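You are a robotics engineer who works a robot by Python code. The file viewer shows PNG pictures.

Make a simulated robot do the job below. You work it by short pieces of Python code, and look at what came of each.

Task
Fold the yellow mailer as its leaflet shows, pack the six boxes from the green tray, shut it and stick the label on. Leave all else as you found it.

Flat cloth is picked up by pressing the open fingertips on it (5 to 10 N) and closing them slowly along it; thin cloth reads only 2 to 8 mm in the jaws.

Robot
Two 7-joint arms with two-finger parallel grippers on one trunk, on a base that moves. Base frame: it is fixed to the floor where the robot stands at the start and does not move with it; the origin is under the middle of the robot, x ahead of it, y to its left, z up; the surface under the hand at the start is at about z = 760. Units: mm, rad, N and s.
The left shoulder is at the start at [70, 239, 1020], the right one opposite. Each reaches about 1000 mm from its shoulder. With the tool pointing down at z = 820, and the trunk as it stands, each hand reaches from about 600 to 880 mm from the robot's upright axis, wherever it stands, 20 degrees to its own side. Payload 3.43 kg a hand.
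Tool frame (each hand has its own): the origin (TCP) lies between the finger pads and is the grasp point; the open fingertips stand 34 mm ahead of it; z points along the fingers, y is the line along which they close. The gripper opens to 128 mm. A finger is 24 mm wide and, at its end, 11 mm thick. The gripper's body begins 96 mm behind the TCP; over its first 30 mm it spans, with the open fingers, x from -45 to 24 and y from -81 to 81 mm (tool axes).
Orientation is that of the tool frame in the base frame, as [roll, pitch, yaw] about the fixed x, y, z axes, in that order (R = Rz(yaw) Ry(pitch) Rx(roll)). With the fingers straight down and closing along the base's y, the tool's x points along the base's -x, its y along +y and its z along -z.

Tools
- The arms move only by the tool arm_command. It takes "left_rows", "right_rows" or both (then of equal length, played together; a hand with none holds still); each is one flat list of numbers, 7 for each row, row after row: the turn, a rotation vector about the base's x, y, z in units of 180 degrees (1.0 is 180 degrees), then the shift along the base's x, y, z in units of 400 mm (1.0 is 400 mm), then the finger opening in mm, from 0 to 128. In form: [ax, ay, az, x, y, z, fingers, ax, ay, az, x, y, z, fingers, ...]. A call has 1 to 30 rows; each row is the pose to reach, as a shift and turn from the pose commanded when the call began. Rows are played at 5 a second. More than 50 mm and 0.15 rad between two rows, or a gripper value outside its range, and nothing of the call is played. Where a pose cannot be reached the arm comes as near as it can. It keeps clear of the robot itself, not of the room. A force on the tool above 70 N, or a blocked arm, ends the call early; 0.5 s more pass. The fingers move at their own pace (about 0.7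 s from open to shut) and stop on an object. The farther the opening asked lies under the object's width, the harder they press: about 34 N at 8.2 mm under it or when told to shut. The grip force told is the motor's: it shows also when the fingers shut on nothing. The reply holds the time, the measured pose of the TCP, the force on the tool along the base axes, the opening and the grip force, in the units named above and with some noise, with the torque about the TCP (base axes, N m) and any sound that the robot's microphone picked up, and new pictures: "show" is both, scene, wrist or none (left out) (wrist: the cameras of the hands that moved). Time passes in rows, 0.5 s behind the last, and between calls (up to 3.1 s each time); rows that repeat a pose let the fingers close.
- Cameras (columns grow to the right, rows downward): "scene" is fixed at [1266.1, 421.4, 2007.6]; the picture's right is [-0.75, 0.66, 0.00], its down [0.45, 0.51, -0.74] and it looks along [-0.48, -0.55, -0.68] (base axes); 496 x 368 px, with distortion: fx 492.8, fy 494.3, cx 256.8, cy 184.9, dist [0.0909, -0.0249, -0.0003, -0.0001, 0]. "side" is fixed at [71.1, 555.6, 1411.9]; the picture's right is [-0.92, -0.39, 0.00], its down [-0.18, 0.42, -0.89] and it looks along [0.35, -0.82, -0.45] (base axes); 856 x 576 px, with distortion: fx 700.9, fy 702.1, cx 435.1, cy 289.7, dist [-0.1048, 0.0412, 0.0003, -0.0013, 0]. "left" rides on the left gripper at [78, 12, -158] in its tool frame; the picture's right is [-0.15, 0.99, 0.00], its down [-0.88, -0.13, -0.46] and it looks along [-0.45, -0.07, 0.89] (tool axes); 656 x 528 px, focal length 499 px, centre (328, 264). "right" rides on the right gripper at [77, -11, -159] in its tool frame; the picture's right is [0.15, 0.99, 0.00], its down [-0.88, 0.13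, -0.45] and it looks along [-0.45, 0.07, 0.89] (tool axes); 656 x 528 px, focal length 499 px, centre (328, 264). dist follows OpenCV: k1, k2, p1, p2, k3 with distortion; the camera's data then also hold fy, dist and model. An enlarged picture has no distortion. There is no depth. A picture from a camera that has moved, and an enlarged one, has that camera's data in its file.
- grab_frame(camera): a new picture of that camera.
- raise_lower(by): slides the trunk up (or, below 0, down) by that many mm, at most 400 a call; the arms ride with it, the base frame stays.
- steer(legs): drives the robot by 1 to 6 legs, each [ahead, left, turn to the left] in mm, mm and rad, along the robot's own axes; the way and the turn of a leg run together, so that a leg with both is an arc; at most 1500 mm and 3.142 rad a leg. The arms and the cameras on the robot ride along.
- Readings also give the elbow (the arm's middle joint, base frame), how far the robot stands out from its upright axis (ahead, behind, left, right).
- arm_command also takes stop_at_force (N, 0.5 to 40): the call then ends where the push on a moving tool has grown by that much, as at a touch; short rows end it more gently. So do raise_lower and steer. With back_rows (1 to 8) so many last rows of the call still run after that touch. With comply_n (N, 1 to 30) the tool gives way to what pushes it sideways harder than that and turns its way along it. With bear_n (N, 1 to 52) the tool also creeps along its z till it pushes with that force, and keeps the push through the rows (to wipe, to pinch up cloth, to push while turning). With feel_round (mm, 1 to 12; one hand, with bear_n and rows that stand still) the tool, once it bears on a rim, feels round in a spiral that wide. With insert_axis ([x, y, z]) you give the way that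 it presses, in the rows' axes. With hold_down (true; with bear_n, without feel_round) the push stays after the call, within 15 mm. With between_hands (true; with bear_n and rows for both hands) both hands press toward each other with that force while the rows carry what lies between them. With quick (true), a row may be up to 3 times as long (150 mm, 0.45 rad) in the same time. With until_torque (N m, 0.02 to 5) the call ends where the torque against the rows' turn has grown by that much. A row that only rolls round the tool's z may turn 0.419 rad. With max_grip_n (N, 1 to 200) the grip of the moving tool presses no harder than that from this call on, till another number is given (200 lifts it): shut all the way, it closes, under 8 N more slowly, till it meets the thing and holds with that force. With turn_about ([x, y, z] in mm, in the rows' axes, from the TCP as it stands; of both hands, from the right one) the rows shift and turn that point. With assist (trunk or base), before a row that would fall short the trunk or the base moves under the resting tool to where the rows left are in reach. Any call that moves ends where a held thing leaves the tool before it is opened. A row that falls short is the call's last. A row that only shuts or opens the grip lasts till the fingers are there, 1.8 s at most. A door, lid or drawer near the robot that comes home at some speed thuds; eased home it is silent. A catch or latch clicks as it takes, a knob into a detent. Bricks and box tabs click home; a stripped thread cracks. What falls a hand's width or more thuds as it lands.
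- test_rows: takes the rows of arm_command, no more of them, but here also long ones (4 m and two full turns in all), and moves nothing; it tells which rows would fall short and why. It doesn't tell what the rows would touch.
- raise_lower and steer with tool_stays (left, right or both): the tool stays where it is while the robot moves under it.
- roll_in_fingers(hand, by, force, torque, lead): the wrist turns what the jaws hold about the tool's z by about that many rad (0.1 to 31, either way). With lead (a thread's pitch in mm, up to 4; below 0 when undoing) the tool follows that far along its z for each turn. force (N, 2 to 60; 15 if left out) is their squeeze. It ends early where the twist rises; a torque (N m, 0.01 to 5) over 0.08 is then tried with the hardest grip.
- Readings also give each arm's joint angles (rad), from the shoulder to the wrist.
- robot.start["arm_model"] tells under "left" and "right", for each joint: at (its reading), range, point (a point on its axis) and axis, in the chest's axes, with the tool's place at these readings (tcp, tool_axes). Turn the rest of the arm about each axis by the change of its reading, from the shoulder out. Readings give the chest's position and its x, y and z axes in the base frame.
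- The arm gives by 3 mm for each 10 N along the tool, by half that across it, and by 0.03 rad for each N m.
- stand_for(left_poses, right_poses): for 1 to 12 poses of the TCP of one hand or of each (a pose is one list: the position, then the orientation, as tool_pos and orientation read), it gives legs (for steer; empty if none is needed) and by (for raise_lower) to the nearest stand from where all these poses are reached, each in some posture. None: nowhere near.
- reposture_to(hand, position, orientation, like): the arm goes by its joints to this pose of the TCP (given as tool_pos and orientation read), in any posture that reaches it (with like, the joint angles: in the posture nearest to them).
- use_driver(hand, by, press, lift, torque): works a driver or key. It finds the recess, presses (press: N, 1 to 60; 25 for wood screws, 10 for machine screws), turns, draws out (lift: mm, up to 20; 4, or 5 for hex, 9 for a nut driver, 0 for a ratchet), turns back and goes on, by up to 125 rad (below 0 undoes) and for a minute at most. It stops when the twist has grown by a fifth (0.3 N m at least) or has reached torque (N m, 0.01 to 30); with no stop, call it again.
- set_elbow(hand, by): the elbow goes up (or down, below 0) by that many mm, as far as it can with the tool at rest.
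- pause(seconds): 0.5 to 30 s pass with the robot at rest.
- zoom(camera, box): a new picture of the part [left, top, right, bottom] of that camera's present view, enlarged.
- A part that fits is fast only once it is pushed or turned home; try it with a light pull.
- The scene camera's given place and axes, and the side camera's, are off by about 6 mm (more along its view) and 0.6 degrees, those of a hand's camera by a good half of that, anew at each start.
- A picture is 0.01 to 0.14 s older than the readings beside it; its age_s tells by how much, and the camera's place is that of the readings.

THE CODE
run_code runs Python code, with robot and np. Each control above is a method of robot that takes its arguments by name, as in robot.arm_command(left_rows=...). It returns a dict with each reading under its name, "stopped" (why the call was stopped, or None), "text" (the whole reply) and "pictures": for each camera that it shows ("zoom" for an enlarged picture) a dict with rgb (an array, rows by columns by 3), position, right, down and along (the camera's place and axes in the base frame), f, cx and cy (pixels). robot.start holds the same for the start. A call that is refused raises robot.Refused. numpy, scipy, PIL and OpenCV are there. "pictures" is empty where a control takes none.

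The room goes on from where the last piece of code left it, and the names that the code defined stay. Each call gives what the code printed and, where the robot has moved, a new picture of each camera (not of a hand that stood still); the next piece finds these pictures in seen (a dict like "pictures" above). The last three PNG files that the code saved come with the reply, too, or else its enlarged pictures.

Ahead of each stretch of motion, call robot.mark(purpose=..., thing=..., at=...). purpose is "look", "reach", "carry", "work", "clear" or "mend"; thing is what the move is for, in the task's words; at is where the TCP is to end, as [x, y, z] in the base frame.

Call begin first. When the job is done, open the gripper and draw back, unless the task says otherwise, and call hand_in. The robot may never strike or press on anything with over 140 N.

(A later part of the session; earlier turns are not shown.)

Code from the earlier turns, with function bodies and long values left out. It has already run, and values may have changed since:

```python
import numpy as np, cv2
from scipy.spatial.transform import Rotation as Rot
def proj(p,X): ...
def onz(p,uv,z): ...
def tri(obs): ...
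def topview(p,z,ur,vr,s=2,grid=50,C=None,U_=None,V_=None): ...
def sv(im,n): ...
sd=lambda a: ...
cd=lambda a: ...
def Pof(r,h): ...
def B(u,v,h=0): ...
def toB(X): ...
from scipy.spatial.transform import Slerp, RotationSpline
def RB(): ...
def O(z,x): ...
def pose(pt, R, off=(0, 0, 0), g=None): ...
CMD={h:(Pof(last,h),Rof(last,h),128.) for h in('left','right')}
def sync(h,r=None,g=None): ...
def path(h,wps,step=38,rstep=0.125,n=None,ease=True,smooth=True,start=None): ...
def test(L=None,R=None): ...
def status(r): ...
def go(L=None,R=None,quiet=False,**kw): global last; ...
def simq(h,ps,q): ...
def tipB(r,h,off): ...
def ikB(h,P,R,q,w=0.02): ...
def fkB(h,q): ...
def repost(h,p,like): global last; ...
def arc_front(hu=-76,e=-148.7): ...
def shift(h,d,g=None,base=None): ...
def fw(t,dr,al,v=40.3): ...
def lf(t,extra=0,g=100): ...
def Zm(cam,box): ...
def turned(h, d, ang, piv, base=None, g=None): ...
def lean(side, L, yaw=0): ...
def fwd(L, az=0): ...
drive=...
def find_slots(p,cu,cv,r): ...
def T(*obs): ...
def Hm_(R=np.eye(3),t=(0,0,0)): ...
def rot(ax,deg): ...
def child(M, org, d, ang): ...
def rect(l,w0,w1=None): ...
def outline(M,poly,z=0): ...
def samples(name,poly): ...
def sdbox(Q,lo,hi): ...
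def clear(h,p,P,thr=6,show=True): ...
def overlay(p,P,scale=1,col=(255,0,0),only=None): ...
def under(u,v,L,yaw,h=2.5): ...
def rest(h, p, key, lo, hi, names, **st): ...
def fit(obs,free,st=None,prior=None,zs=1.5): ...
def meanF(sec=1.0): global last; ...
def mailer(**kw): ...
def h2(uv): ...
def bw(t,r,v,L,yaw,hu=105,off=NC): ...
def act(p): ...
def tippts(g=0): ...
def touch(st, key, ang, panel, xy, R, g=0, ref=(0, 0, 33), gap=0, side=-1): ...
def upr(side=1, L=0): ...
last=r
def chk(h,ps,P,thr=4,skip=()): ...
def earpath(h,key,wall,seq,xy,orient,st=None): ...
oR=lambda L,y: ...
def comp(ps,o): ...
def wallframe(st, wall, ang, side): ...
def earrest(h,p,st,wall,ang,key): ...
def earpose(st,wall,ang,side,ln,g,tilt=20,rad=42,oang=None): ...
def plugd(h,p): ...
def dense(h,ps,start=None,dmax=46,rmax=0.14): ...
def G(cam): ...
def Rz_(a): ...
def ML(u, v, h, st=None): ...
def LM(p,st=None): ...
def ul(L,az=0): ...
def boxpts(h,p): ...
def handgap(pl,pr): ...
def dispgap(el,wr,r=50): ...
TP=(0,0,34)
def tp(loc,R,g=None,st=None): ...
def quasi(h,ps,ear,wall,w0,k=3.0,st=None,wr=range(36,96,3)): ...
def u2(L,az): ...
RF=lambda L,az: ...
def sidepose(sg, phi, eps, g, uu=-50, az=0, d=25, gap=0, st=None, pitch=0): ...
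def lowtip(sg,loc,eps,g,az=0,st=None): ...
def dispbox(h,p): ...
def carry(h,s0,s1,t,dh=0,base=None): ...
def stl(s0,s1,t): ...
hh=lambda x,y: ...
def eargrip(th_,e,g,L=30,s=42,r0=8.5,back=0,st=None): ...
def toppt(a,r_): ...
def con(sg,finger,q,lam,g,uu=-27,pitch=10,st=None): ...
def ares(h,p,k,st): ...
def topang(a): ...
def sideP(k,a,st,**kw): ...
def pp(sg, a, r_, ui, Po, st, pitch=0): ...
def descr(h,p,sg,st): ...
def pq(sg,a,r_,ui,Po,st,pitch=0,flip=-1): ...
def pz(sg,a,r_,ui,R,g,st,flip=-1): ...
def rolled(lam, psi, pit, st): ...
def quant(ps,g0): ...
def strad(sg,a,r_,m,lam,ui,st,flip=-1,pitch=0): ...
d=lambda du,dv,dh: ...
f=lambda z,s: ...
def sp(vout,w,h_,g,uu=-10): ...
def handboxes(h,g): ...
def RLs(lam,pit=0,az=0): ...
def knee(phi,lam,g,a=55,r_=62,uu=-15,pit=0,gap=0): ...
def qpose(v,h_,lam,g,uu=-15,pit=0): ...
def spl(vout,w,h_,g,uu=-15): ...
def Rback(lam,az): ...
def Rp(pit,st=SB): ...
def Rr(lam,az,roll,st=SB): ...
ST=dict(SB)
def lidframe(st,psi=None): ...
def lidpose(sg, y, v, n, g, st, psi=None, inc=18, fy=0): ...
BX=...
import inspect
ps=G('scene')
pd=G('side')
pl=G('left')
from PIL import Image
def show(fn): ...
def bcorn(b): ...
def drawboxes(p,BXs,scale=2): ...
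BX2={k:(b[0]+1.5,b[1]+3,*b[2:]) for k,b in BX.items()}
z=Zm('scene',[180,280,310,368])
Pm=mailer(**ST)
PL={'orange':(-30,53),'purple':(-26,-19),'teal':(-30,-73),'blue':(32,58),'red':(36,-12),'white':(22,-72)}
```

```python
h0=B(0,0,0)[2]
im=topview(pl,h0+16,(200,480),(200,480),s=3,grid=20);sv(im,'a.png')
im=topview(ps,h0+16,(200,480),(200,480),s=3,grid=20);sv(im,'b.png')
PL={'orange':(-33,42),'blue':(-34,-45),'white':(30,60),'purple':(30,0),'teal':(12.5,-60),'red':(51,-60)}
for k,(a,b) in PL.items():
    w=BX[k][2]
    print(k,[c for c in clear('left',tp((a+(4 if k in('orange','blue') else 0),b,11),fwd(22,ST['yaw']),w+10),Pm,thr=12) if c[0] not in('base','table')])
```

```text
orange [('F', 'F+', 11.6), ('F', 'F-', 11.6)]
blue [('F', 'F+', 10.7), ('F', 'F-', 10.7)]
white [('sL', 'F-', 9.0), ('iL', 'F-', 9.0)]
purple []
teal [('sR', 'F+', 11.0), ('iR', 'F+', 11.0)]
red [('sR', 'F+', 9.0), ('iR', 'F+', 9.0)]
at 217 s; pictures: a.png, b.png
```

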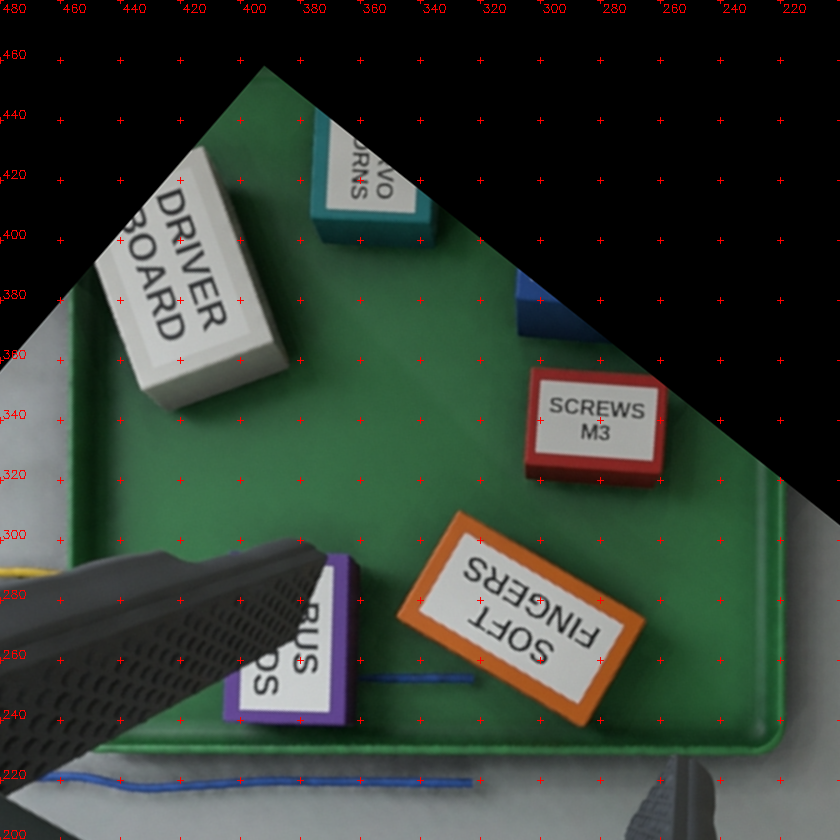

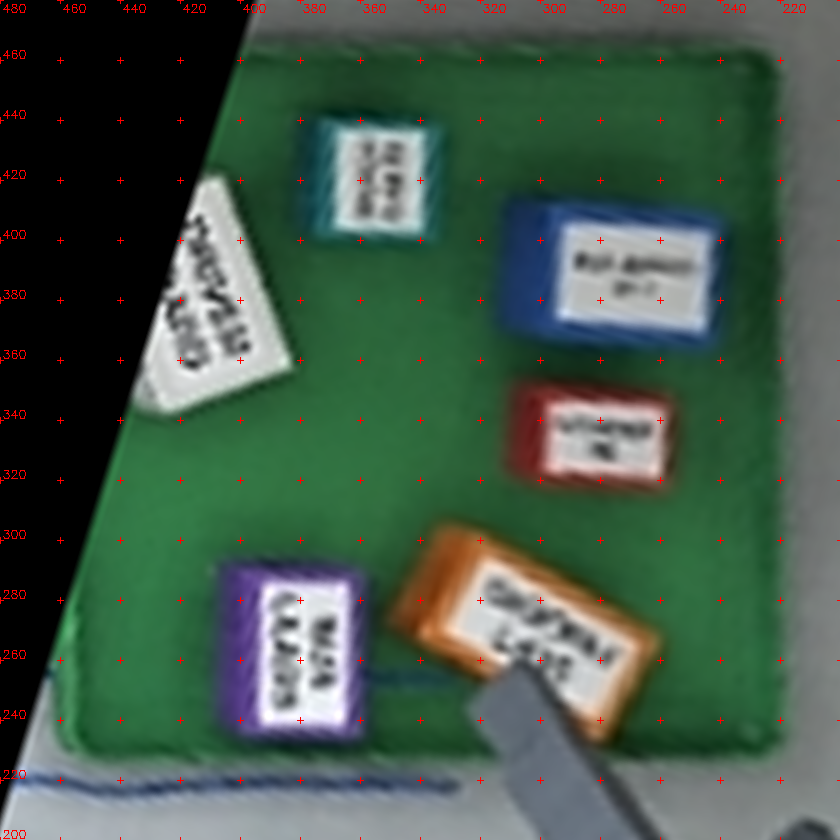

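```python
def fitbox(p,pts,h,scale=2):
    Q=np.array([toB(onz(p,((x+.5)/scale-.5,(y+.5)/scale-.5),B(0,0,h)[2])) for x,y in pts]) # far-left, far-right, near-right, near-left
    c=Q.mean(0);lw=(Q[0]-Q[1]+Q[3]-Q[2])/2;ld=(Q[0]-Q[3]+Q[1]-Q[2])/2
    az=(np.degrees(np.arctan2(-lw[0],lw[1]))*np.linalg.norm(lw)+np.degrees(np.arctan2(ld[1],ld[0]))*np.linalg.norm(ld))/(np.linalg.norm(lw)+np.linalg.norm(ld))
    return tuple(float(round(x,1)) for x in(c[0],c[1],np.linalg.norm(lw),np.linalg.norm(ld),h,az))
print(fitbox(pl,[(500,281),(756,247),(772,396),(519,427)],25))
BX3={k:(b[0]+2.5,b[1]+.5,*b[2:]) for k,b in BX.items()}
BX3['orange']=(271.5,307.2,70,38.6,25,-29.5)
RIM=[((229,219,0),(233,457,16)),((459,219,0),(463,457,16)),((229,219,0),(463,223,16)),((229,453,0),(463,457,16))]
def fpts(p):
    out=[]
    for b,(lo,hi) in handboxes('left',p[2]).items():
        if b[0] in 'fF':
            g=np.array([[x,y,z] for x in np.linspace(lo[0],hi[0],7) for y in np.linspace(lo[1],hi[1],4) for z in np.linspace(lo[2],hi[2],12)])
            out.append(g)
    return np.vstack(out)@(RB().T@p[1]).T+toB(p[0])
def boxgap(p,BXs,rim=True):
    Q=fpts(p);o={}
    for k,(u,v,w,d,h,az) in BXs.items():
        q=(Q-[u,v,0])@Rz_(az);x=sdbox(q,(-d/2,-w/2,0),(d/2,w/2,h)).min()
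        if x<12:o[k]=round(float(x),1)
    if rim:
        x=min(sdbox(Q,*r).min() for r in RIM)
        if x<12:o['rim']=round(float(x),1)
    return o
def grasp(b,g,fw=0,lf=0,h=11,tilt=22,daz=0):
    u,v,w,d,ht,az=b;c,s=cd(az),sd(az)
    return pose((u+c*fw-s*lf,v+s*fw+c*lf,h),fwd(tilt,az+daz),TP,g)
print(Rz_(30))
for fw in(3,5,7):
  for g in(82,86): print(fw,g,boxgap(grasp(BX3['orange'],g,fw),BX3))
print(toB(CMD['left'][0]+CMD['left'][1]@np.array(TP)))
```

```text
(272.5, 306.3, 69.7, 39.8, 25.0, -30.3)
[[ 0.8660254 -0.5        0.       ]
 [ 0.5        0.8660254  0.       ]
 [ 0.         0.         1.       ]]
3 82 {'orange': 6.0, 'purple': 3.8, 'rim': 2.2}
3 86 {'orange': 8.0, 'purple': 2.0, 'rim': 1.4}
5 82 {'orange': 6.0, 'purple': 4.8, 'rim': 3.8}
5 86 {'orange': 8.0, 'purple': 3.0, 'rim': 2.8}
7 82 {'orange': 6.0, 'purple': 5.8, 'rim': 5.4}
7 86 {'orange': 8.0, 'purple': 4.0, 'rim': 4.5}
[246.000654   315.64235739  95.26361865]
at 217 s; pictures: none, as the robot has not moved
```

```python
BX3['orange']=(272,306.8,70,39,25,-30)
gp=grasp(BX3['orange'],83,6,h=12)
robot.mark(purpose='reach',thing='orange box from the green tray',at=gp[0].tolist())
L=path('left',[shift('left',(-2,1,38),83,gp),gp],step=30)
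L=[(p[0],p[1],83) for p in L]
L+=[(gp[0],gp[1],83),(gp[0],gp[1],58)]
print([boxgap(p,BX3) for p in L[:-1]])
r=go(L,max_grip_n=16)
```

```text
[{}, {}, {}, {'orange': 6.5, 'purple': 7.6, 'rim': 8.2}, {'orange': 6.5, 'purple': 5.5, 'rim': 4.8}, {'orange': 6.5, 'purple': 5.5, 'rim': 4.8}]
left tcp [264.  309.9  42.6] cmd [266.2 310.2  43.5] z [ 0.321 -0.188 -0.928] x [ 0.802 -0.467  0.372] F [ 0.7 -0.  -0.1] M [-0.02  0.04  0.01] w 68.5 gf 16.2 q [1.686, 0.749, -1.747, 1.625, -1.628, 1.107, 0.372]
right tcp [ 202.3 -219.3  197. ] cmd [ 204.8 -219.3  195.8] z [-0.019  0.951 -0.308] x [0.089 0.308 0.947] F [ 0.1 -1.3  0.8] M [-0.02 -0.01  0.01] w 23.7 gf 0.1 q [1.328, 0.967, -1.114, 1.267, -0.567, 1.415, -1.216]
t 219.9 chest [-17.9, -80.4, 1022.0] stopped: None ['left_mean force: [0.15, 0.08, -0.02]', 'right_mean force: [0.08, -0.15, -0.28]', "left joints allow a turn about the tool's z of: [3.316, -2.618]", 'stops so far: 1, the hardest at 75 N']
at 220 s; pictures: scene, left, side
```

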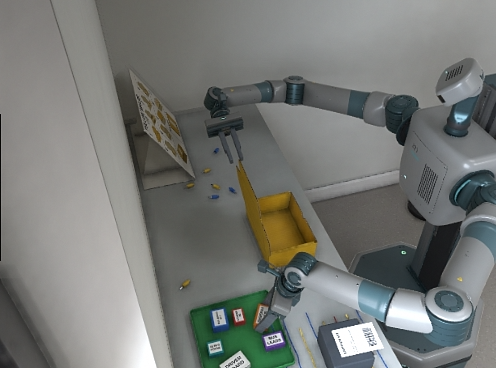

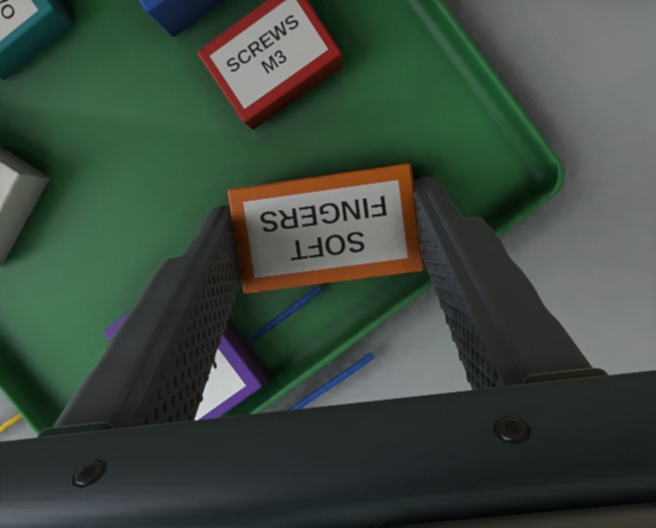

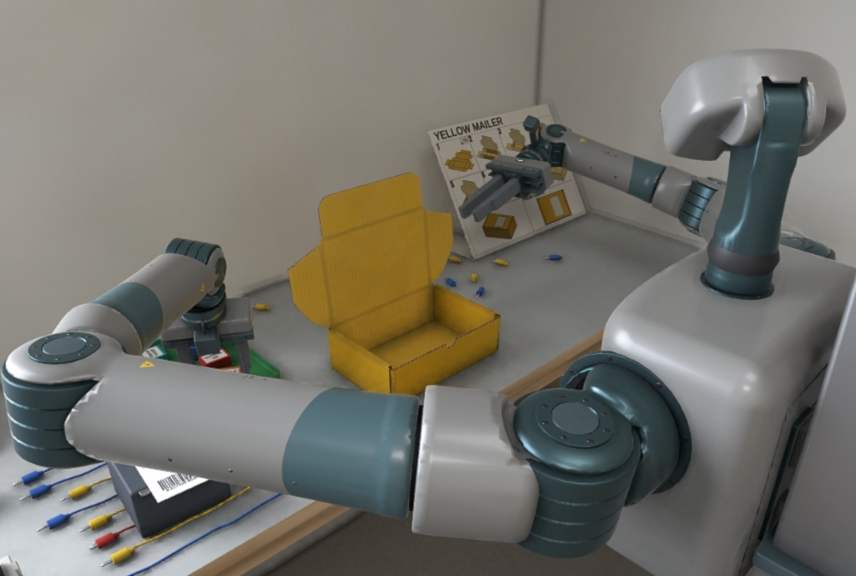

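```python
def tipof(p): return toB(p[0]+p[1]@np.array(TP))
def carry(name,fw,h=12,tilt=22,daz=0,dh=0.5,g=None):
    g=CMD['left'][2] if g is None else g
    t0=tipof(CMD['left']);R0=CMD['left'][1];a,b=PL[name];R1=fwd(tilt,ST['yaw']+daz)
    t1=ML(a+fw,b,h+dh);sl=Slerp([0,1],Rot.from_matrix([R0,R1]));Rs=lambda s:sl([s]).as_matrix()[0]
    W=[pose(t0+[0,0,34],R0,TP,g)]
    mid=np.array([205,max(292,min(t0[1]-8,330)),102])
    W+=[pose(t0+(mid-t0)*[.4,.4,0]+[0,0,72],Rs(.15),TP,g)] if t0[0]>300 else []
    W+=[pose(mid,Rs(.4),TP,g),pose((145,235,110),Rs(.75),TP,g),pose((t1[0]*.8+.2*125,max(t1[1]+42,60),108),R1,TP,g),pose((t1[0],t1[1],76),R1,TP,g),pose(t1,R1,TP,g)]
    return path('left',W,step=42),W[-1]
L,pp=carry('orange',6)
print(len(L));print(np.array([tipof(p) for p in L]).round())
print(chk('left',L,Pm,thr=12,skip=('base','table')))
print([x[1:] for x in simq('left',L[::3],last['left_joint angles'])])
_=test(L)
```

```text
14
[[277. 304.  35.]
 [268. 304.  66.]
 [235. 302.  91.]
 [201. 294. 103.]
 [174. 271. 108.]
 [150. 242. 110.]
 [132. 212. 110.]
 [118. 176. 110.]
 [107. 140. 109.]
 [ 99. 106. 108.]
 [ 93.  70.  91.]
 [ 92.  62.  62.]
 [ 92.  62.  32.]
 [ 92.  62.  12.]]
[]
[(np.float64(0.0), array([-56., 586., 304.]), array([190., 354., 286.])), (np.float64(0.1), array([-82., 606., 347.]), array([105., 325., 353.])), (np.float64(0.1), array([-48., 552., 378.]), array([ 31., 223., 360.])), (np.float64(0.0), array([ -3., 443., 402.]), array([ -2., 108., 358.])), (np.float64(0.0), array([ 22., 391., 358.]), array([ -9.,  63., 282.]))]
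every row is in reach
at 220 s; pictures: scene, side
```

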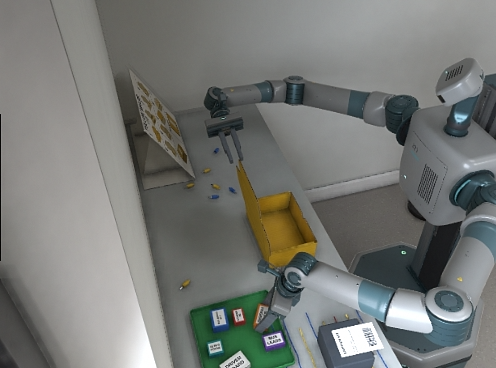

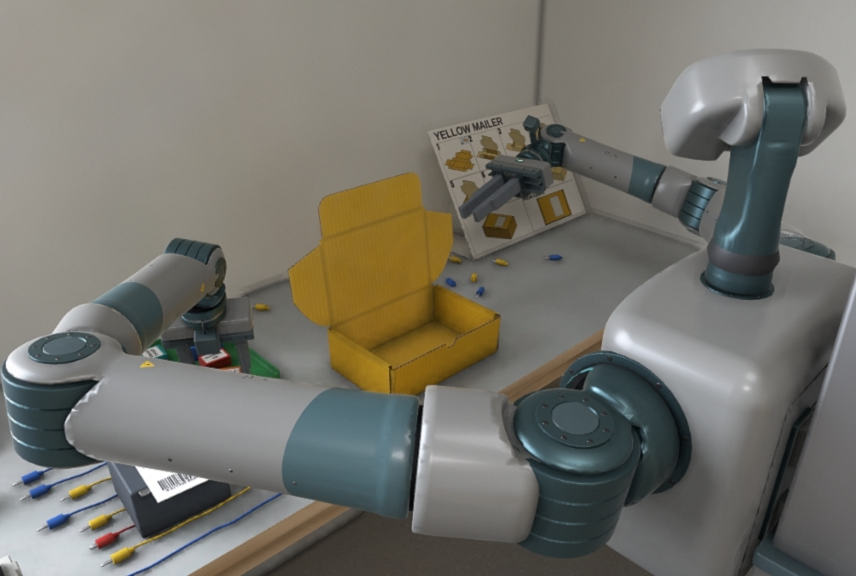

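```python
robot.mark(purpose='carry',thing='orange box into the yellow mailer',at=pp[0].tolist())
r=go(L+[pp,(pp[0],pp[1],82)])
```

```text
left tcp [78.4 61.4 42.9] cmd [78.9 61.9 44. ] z [ 0.369 -0.01  -0.929] x [ 0.929 -0.015  0.369] F [ 0.3 -0.1  0.6] M [ 0.01  0.03 -0.02] w 82.2 gf 0.1 q [1.801, 0.237, -1.82, 2.065, -1.845, 1.382, 1.852]
right tcp [ 202.7 -219.5  196.5] cmd [ 204.8 -219.3  195.8] z [-0.019  0.951 -0.308] x [0.089 0.308 0.947] F [ 0.5 -0.3 -0.8] M [ 0.01 -0.02 -0.03] w 23.7 gf 0.1 q [1.325, 0.965, -1.115, 1.267, -0.569, 1.412, -1.218]
t 223.4 chest [-18.0, -80.5, 1023.5] stopped: None ['left_mean force: [0.03, -0.36, -0.73]', 'right_mean force: [-0.19, 0.25, -0.02]', "left joints allow a turn about the tool's z of: [4.887, -1.222]", 'stops so far: 1, the hardest at 75 N']
at 223 s; pictures: scene, left, side
```

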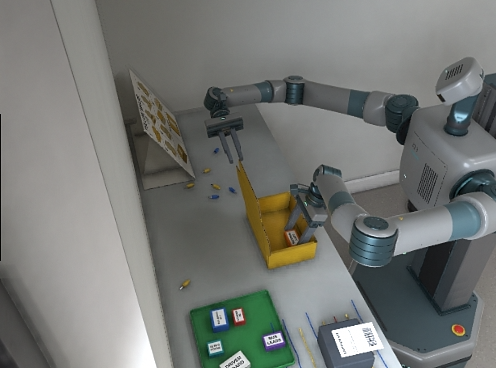

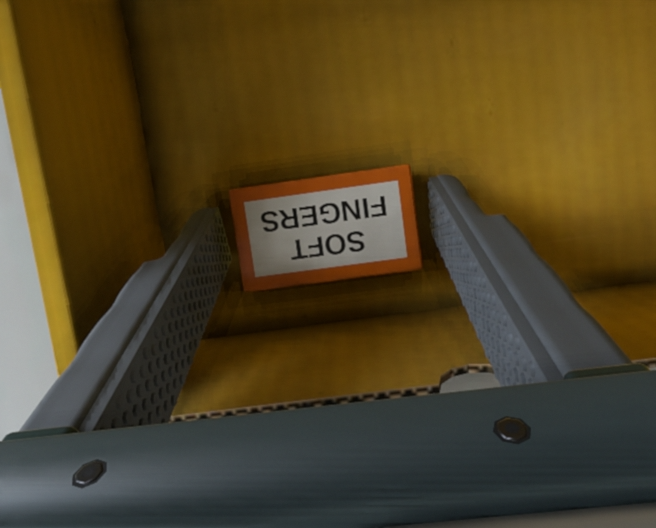

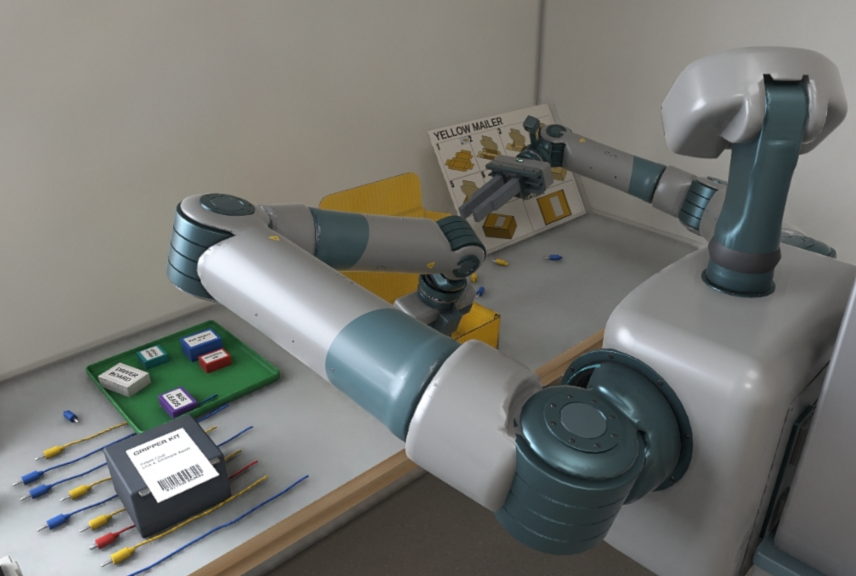

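```python
def fetch(gp,hov=45):
    g0=CMD['left'][2];g=gp[2];t0=tipof(CMD['left']);R0=CMD['left'][1];t1=tipof(gp);R1=gp[1]
    sl=Slerp([0,1],Rot.from_matrix([R0,R1]));Rs=lambda s:sl([s]).as_matrix()[0]
    W=[pose((t0[0],t0[1],72),R0,TP,g0),pose((t0[0]*.8+.2*125,max(t0[1]+42,60),103),R0,TP,g0),pose((145,235,104),Rs(.15),TP,g),pose((205,max(292,min(t1[1]-30,335)),100),Rs(.45),TP,g)]
    if t1[0]>300: W.append(pose((t1[0]-38,t1[1]-(t1[1]-tipof(W[-1])[1])*.2,hov+36),Rs(.9),TP,g))
    W.append(pose((t1[0]-2,t1[1],hov),R1,TP,g))
    return quant(path('left',W,step=43),g0)[:-1]+[W[-1]]
BX3.pop('orange');BX3['purple']=(265.3,383.5,39,55.5,20.6,-1.2)
gp=grasp(BX3['purple'],58,3,h=11)
L=fetch(gp,62)
print(np.array([[*tipof(p),p[2]] for p in L]).round());print(chk('left',L,Pm,thr=10,skip=('base','table')),[dispbox('left',p) for p in L])
robot.mark(purpose='reach',thing='purple box from the green tray',at=gp[0].tolist())
assert not chk('left',L,Pm,thr=8,skip=('base','table'))
r=go(L)
pl=G('left');sv(drawboxes(pl,BX3),'a.png')
```

```text
[[ 92.  62.  39.  82.]
 [ 92.  62.  73.  82.]
 [ 96.  92. 100.  82.]
 [104. 127. 103.  77.]
 [116. 164. 104.  71.]
 [130. 201. 104.  64.]
 [146. 237. 104.  58.]
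 [163. 272. 104.  58.]
 [183. 307. 102.  58.]
 [205. 335. 100.  58.]
 [231. 359.  89.  58.]
 [253. 375.  72.  58.]
 [266. 383.  62.  58.]]
[] [274, 284, 266, 234, 201, 167, 134, 100, 68, 56, 65, 78, 87]
left tcp [252.9 384.3  93.8] cmd [253.6 383.7  93.5] z [ 0.372 -0.01  -0.928] x [ 0.928 -0.021  0.372] F [ 0.1 -0.8 -0.4] M [ 0.01  0.01 -0.02] w 58.5 gf 0.0 q [1.822, 0.833, -1.803, 1.698, -1.702, 1.244, 0.871]
right tcp [ 202.5 -218.8  196.8] cmd [ 204.8 -219.3  195.8] z [-0.019  0.951 -0.308] x [0.089 0.308 0.947] F [ 0.4 -0.9  0.4] M [-0.01  0.01 -0.01] w 23.7 gf 0.1 q [1.328, 0.965, -1.114, 1.265, -0.567, 1.415, -1.216]
t 226.6 chest [-18.6, -79.3, 1020.3] stopped: None ["left joints allow a turn about the tool's z of: [3.84, -2.094]", 'stops so far: 1, the hardest at 75 N']
at 227 s; pictures: scene, left, side, a.png
```

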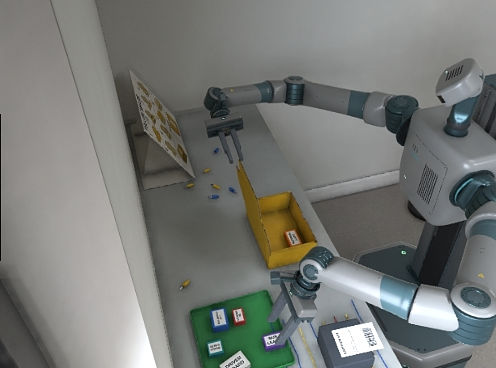

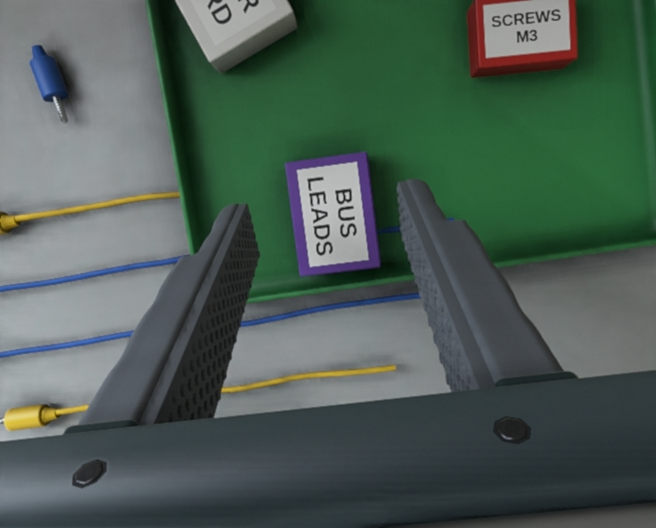

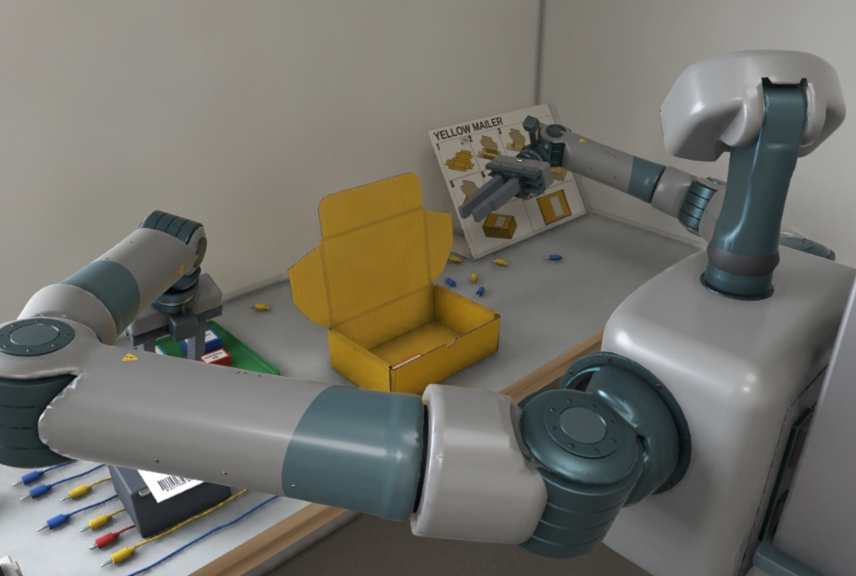

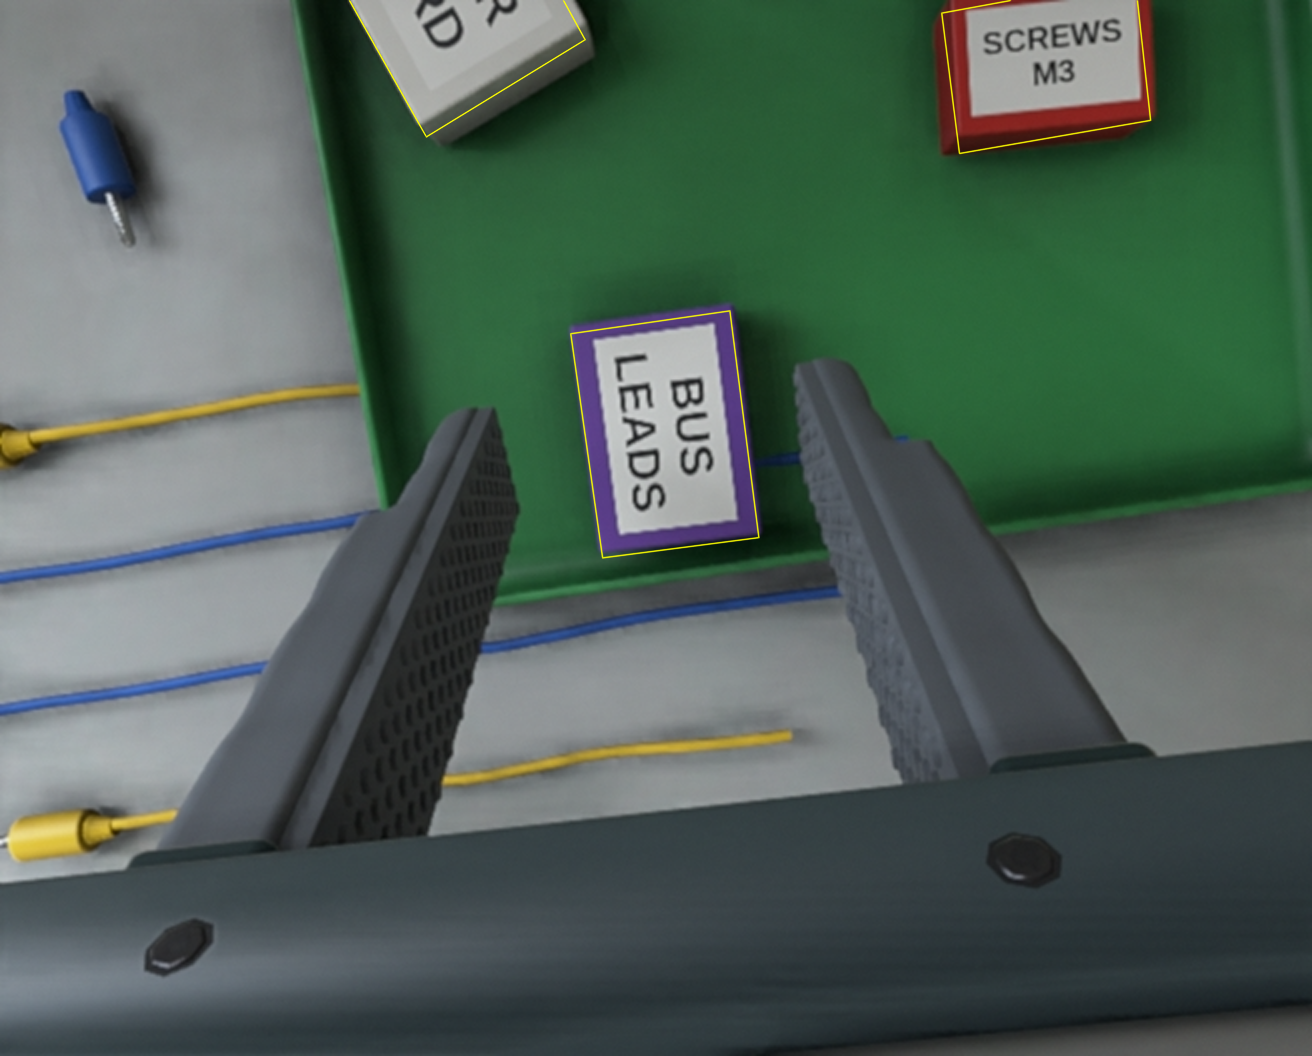

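```python
def pick(name,gp,w):
    L=path('left',[gp],step=30)
    r=go(L+[gp,(gp[0],gp[1],w-12)],quiet=True)
    print('picked',name,'w',r['left_grip_width'],'gf',r['left_grip_force'],'F',r['left_contact_force'],r['stopped'],toB(Pof(r,'left')).round(1),toB(gp[0]).round(1))
    assert not r['stopped'] and abs(r['left_grip_width']-w)<5 and r['left_grip_force']>8
    return r
def place(name,fw,gopen,**kw):
    L,pp=carry(name,fw,**kw)
    c=chk('left',L,Pm,thr=7,skip=('base','table'));print(c,min(dispbox('left',p) for p in L));assert not c
    robot.mark(purpose='carry',thing=name+' box into the yellow mailer',at=pp[0].tolist())
    return go(L+[pp,(pp[0],pp[1],gopen)])
gp=grasp((266,383.2,39,55.5,20.6,-1.5),58,3,h=11.5)
pick('purple',gp,39)
r=place('purple',3,50,h=11.5)
```

```text
picked purple w 39.2 gf 16.5 F [0.1, -0.2, -1.1] None [254.9 382.1  43.8] [256.3 383.5  43. ]
[] 64
left tcp [136.5  17.7  44.9] cmd [138.3  19.   43.5] z [ 0.372 -0.006 -0.928] x [ 0.928 -0.013  0.372] F [-0.4  0.1  0.2] M [-0.02 -0.03 -0.01] w 50.3 gf 0.1 q [1.78, 0.143, -1.808, 1.812, -1.81, 1.356, 1.698]
right tcp [ 204.6 -221.1  197.1] cmd [ 204.8 -219.3  195.8] z [-0.019  0.951 -0.308] x [0.089 0.308 0.947] F [0.1 0.  0.2] M [-0.02 -0.02 -0.01] w 23.7 gf 0.0 q [1.33, 0.965, -1.114, 1.267, -0.569, 1.414, -1.215]
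t 233.6 chest [-19.1, -80.6, 1021.2] stopped: None ['left_mean force: [-0.26, -0.12, -0.6]', 'right_mean force: [-0.42, -0.37, 0.49]', "left joints allow a turn about the tool's z of: [4.712, -1.571]", 'stops so far: 1, the hardest at 75 N']
at 234 s; pictures: scene, left, side
```

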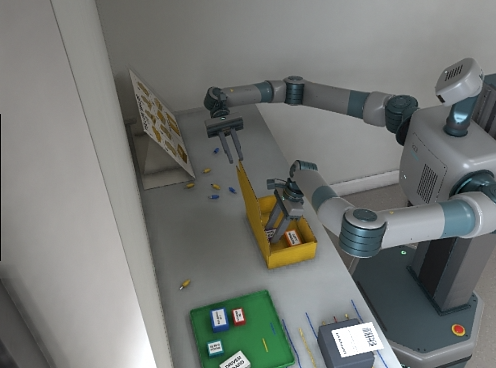

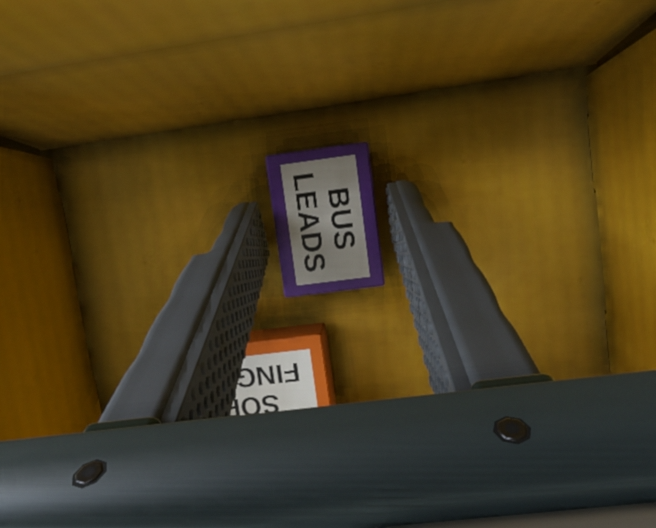

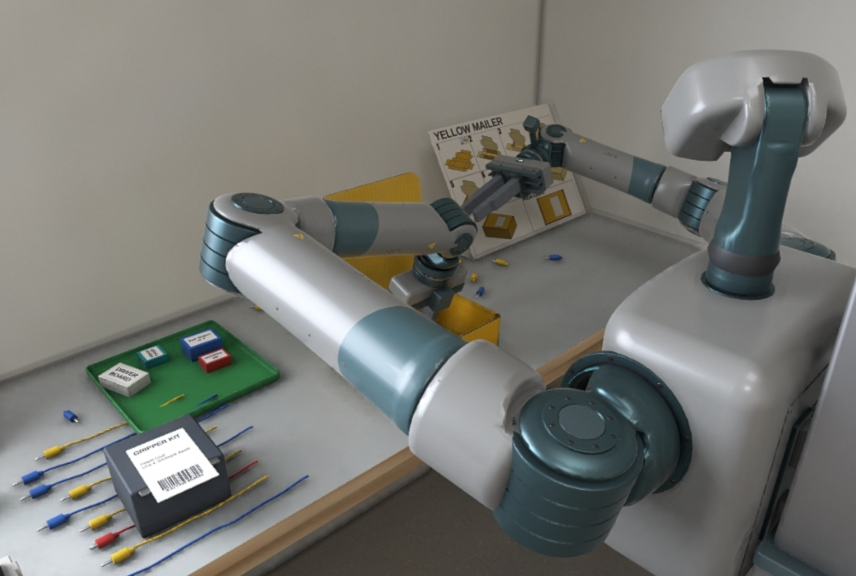

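```python
p=seen['left'];p=G('left')
for uv in((50,151),(589,70)): print(LM(toB(onz(p,uv,h0+3))).round(1))
BX3.pop('purple');BX3['red']=(337.5,282.5,44,32,21,-2.5)
gp=grasp(BX3['red'],62,0,h=11)
L=fetch(gp,58)
print(np.array([[*tipof(p),p[2]] for p in L]).round());c=chk('left',L,Pm,thr=8,skip=('base','table'));print(c,boxgap(gp,BX3));assert not c
robot.mark(purpose='reach',thing='red box from the green tray',at=gp[0].tolist())
r=go(L)
pl=G('left');sv(drawboxes(pl,BX3),'a.png')
```

```text
[ 75.3 114.2   3. ]
[  76.  -114.5    3. ]
[[151.  19.  38.  50.]
 [151.  19.  72.  50.]
 [148.  45.  99.  50.]
 [144.  81. 103.  50.]
 [139. 121. 104.  54.]
 [136. 162. 104.  54.]
 [136. 201. 104.  59.]
 [144. 232. 104.  59.]
 [164. 260. 103.  59.]
 [195. 286. 101.  59.]
 [229. 296.  99.  59.]
 [268. 290.  97.  59.]
 [303. 284.  93.  59.]
 [325. 283.  74.  59.]
 [335. 282.  58.  62.]]
[] {'red': 9.0}
left tcp [319.9 281.   89.6] cmd [322.8 283.1  89.5] z [ 0.372 -0.019 -0.928] x [ 0.927 -0.043  0.373] F [-0.8  0.1  0.2] M [-0.03  0.03  0.02] w 62.2 gf 0.0 q [1.766, 0.555, -1.773, 1.435, -1.681, 1.236, 0.864]
right tcp [ 204.6 -221.   197.3] cmd [ 204.8 -219.3  195.8] z [-0.019  0.951 -0.308] x [0.089 0.308 0.947] F [-0.2 -0.2 -0.8] M [-0.01  0.02  0.01] w 23.7 gf 0.0 q [1.326, 0.967, -1.114, 1.267, -0.567, 1.414, -1.218]
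t 237.3 chest [-17.3, -78.4, 1022.9] stopped: None ["left joints allow a turn about the tool's z of: [3.84, -2.094]", 'stops so far: 1, the hardest at 75 N']
at 237 s; pictures: scene, left, side, a.png
```

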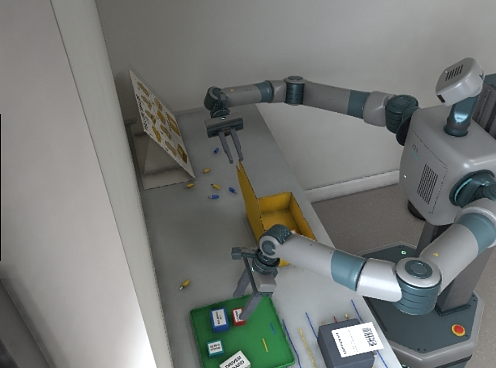

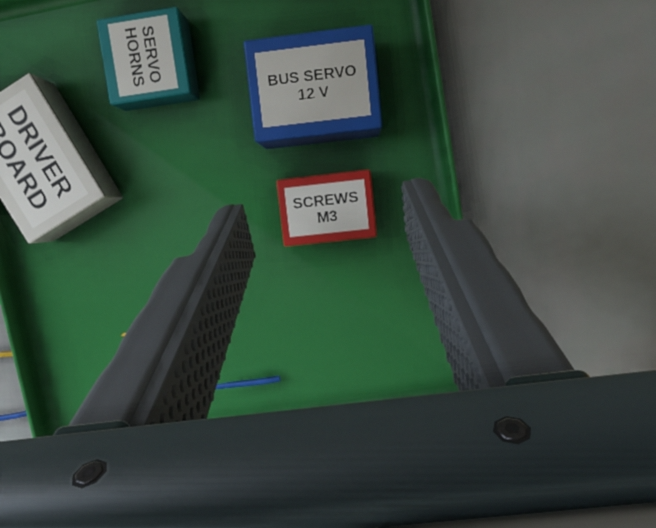

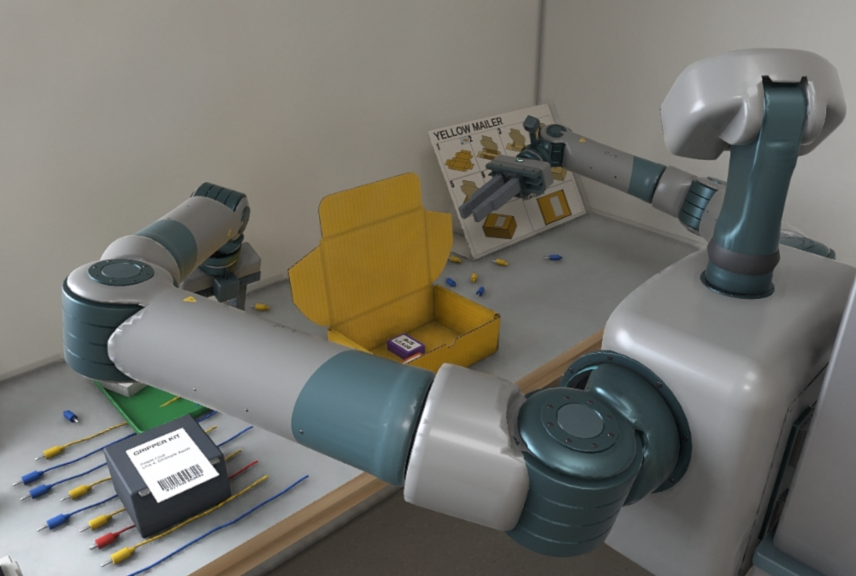

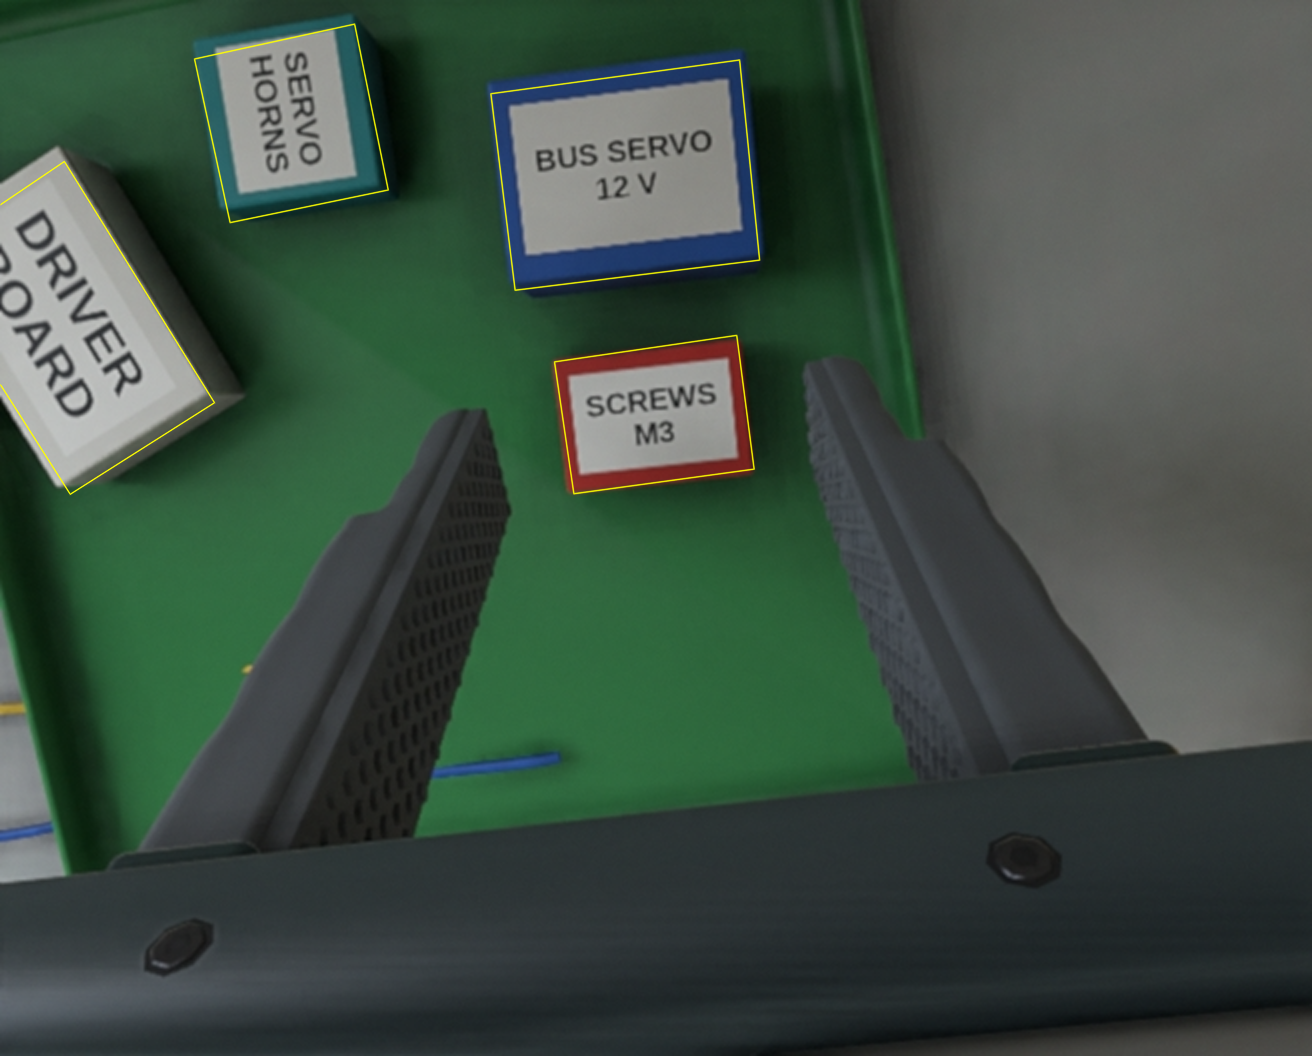

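```python
BX3['blue']=(393.3,279,56.5,45,29,-3.5);BX3['teal']=(424.3,356.3,40,39,18,-3);BX3['white']=(384.8,421.3,44,67.5,22,20)
PL['red']=(51,-62);PL['teal']=(11,-62)
gp=grasp((339.5,284,44,32,21,-2.5),62,0,h=11)
pick('red',gp,44)
L,pp=carry('red',0,h=11);print(np.array([tipof(p) for p in L]).round());print(chk('left',L,Pm,thr=14,skip=('base','table')),handgap(pp,CMD['right']))
r=place('red',0,53,h=11)
```

```text
picked red w 44.6 gf 17.3 F [0.5, 0.7, 1.6] None [325.3 282.3  44.2] [326.8 284.6  42.5]
[[340. 284.  35.]
 [328. 285.  62.]
 [290. 287.  81.]
 [255. 292.  92.]
 [218. 295. 100.]
 [187. 281. 105.]
 [157. 254. 109.]
 [142. 227. 110.]
 [140. 196. 110.]
 [144. 159. 110.]
 [151. 118. 109.]
 [157.  79. 108.]
 [161.  40. 107.]
 [165.  -5.  98.]
 [168. -38.  84.]
 [168. -43.  63.]
 [168. -43.  32.]
 [168. -43.  12.]]
[] 83.0
[] 103
left tcp [153.3 -44.   44. ] cmd [155.4 -43.2  43. ] z [ 0.376 -0.004 -0.927] x [ 0.927 -0.017  0.376] F [-0.5 -0.   0.5] M [ 0.    0.02 -0.02] w 53.2 gf 0.2 q [1.768, -0.002, -1.812, 1.625, -1.782, 1.335, 1.651]
right tcp [ 203.3 -220.8  196.4] cmd [ 204.8 -219.3  195.8] z [-0.018  0.951 -0.308] x [0.089 0.308 0.947] F [ 0.1 -0.3 -0.7] M [ 0.02  0.01 -0.03] w 23.7 gf 0.1 q [1.325, 0.965, -1.115, 1.269, -0.569, 1.41, -1.22]
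t 244.6 chest [-17.3, -80.3, 1023.9] stopped: None ['left_mean force: [0.03, -0.31, -0.25]', 'right_mean force: [-0.02, 0.03, 0.17]', "left joints allow a turn about the tool's z of: [4.538, -1.396]", 'stops so far: 1, the hardest at 75 N']
at 245 s; pictures: scene, left, side
```

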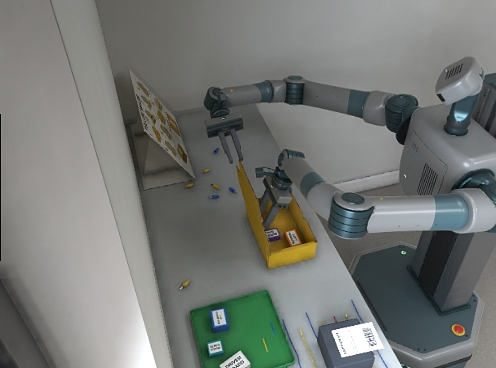

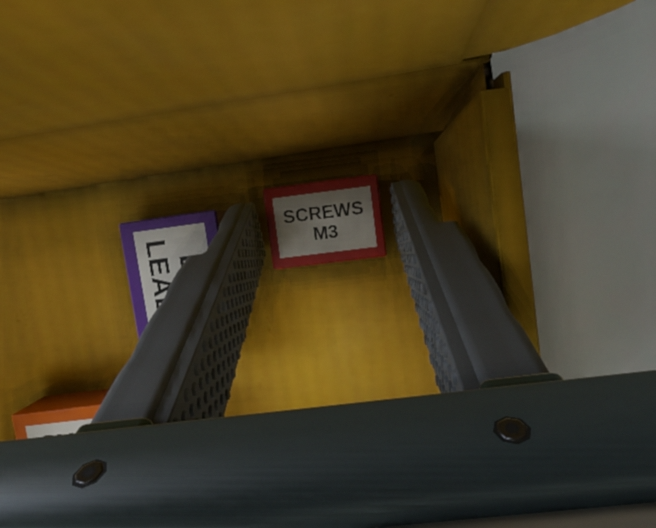

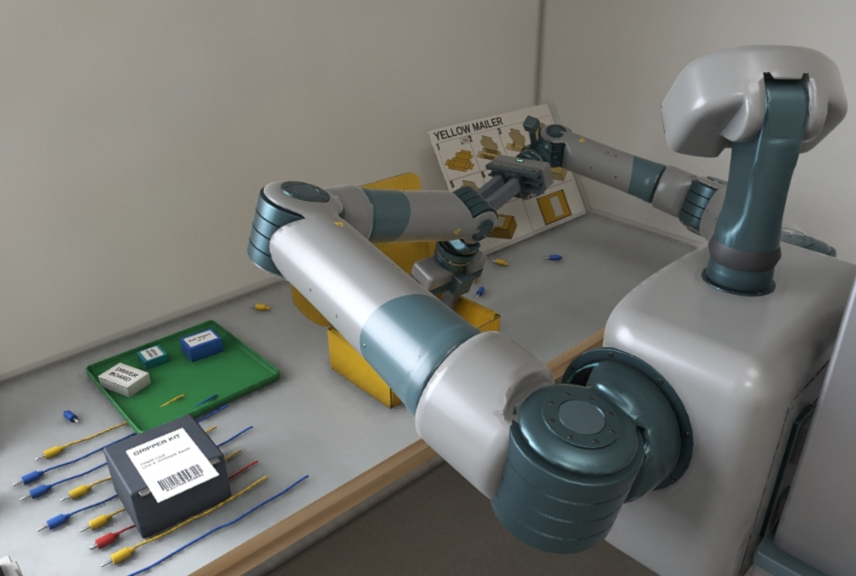

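```python
BX3.pop('red')
gp=grasp(BX3['teal'],57,0,h=10)
L=fetch(gp,56)
print(np.array([[*tipof(p),p[2]] for p in L]).round());c=chk('left',L,Pm,thr=6,skip=('base','table'));print(c,boxgap(gp,BX3),[boxgap(p,BX3) for p in L[-4:]]);assert not c
print([x[1:] for x in simq('left',L[-5:]+[gp],[1.766, 0.555, -1.773, 1.435, -1.681, 1.236, 0.864])])
rr=test(L+[gp]);assert 'every row is in reach' in rr['text']
robot.mark(purpose='reach',thing='teal box from the green tray',at=gp[0].tolist())
r=go(L)
pl=G('left');sv(drawboxes(pl,BX3),'a.png')
```

```text
[[168. -43.  40.  53.]
 [168. -43.  73.  53.]
 [166. -21.  89.  53.]
 [162.  25. 100.  53.]
 [159.  68. 103.  53.]
 [153. 108. 103.  53.]
 [147. 149. 104.  53.]
 [143. 188. 104.  53.]
 [143. 224. 104.  57.]
 [152. 258. 104.  57.]
 [172. 296. 102.  57.]
 [200. 324. 100.  57.]
 [234. 335.  99.  57.]
 [273. 342.  98.  57.]
 [315. 345.  97.  57.]
 [355. 347.  95.  57.]
 [389. 351.  92.  57.]
 [411. 354.  72.  57.]
 [422. 356.  56.  57.]]
[] {'blue': 10.6, 'teal': 8.5, 'white': 8.7} [{}, {}, {}, {}]
[(np.float64(0.0), array([-46., 565., 345.]), array([214., 349., 347.])), (np.float64(0.0), array([-28., 539., 338.]), array([254., 352., 345.])), (np.float64(0.0), array([-12., 512., 331.]), array([288., 356., 342.])), (np.float64(0.0), array([ -0., 494., 316.]), array([310., 359., 322.])), (np.float64(0.0), array([  6., 483., 305.]), array([321., 362., 306.])), (np.float64(0.0), array([  8., 481., 280.]), array([323., 362., 260.]))]
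every row is in reach
left tcp [408.2 355.2  88.8] cmd [409.6 357.   87.5] z [ 0.37  -0.017 -0.929] x [ 0.928 -0.053  0.37 ] F [-0.1  0.3  0.4] M [ 0.01 -0.01  0.02] w 56.3 gf 0.1 q [1.712, 0.468, -1.747, 0.955, -1.569, 1.203, 0.447]
right tcp [ 203.  -220.5  196.9] cmd [ 204.8 -219.3  195.8] z [-0.021  0.951 -0.308] x [0.088 0.309 0.947] F [ 0.7 -0.3 -0.1] M [0.02 0.02 0.01] w 23.7 gf 0.1 q [1.33, 0.967, -1.114, 1.267, -0.567, 1.415, -1.213]
t 249.0 chest [-17.3, -78.4, 1020.0] stopped: None ["left joints allow a turn about the tool's z of: [3.316, -2.443]", 'stops so far: 1, the hardest at 75 N']
at 249 s; pictures: scene, left, side, a.png
```

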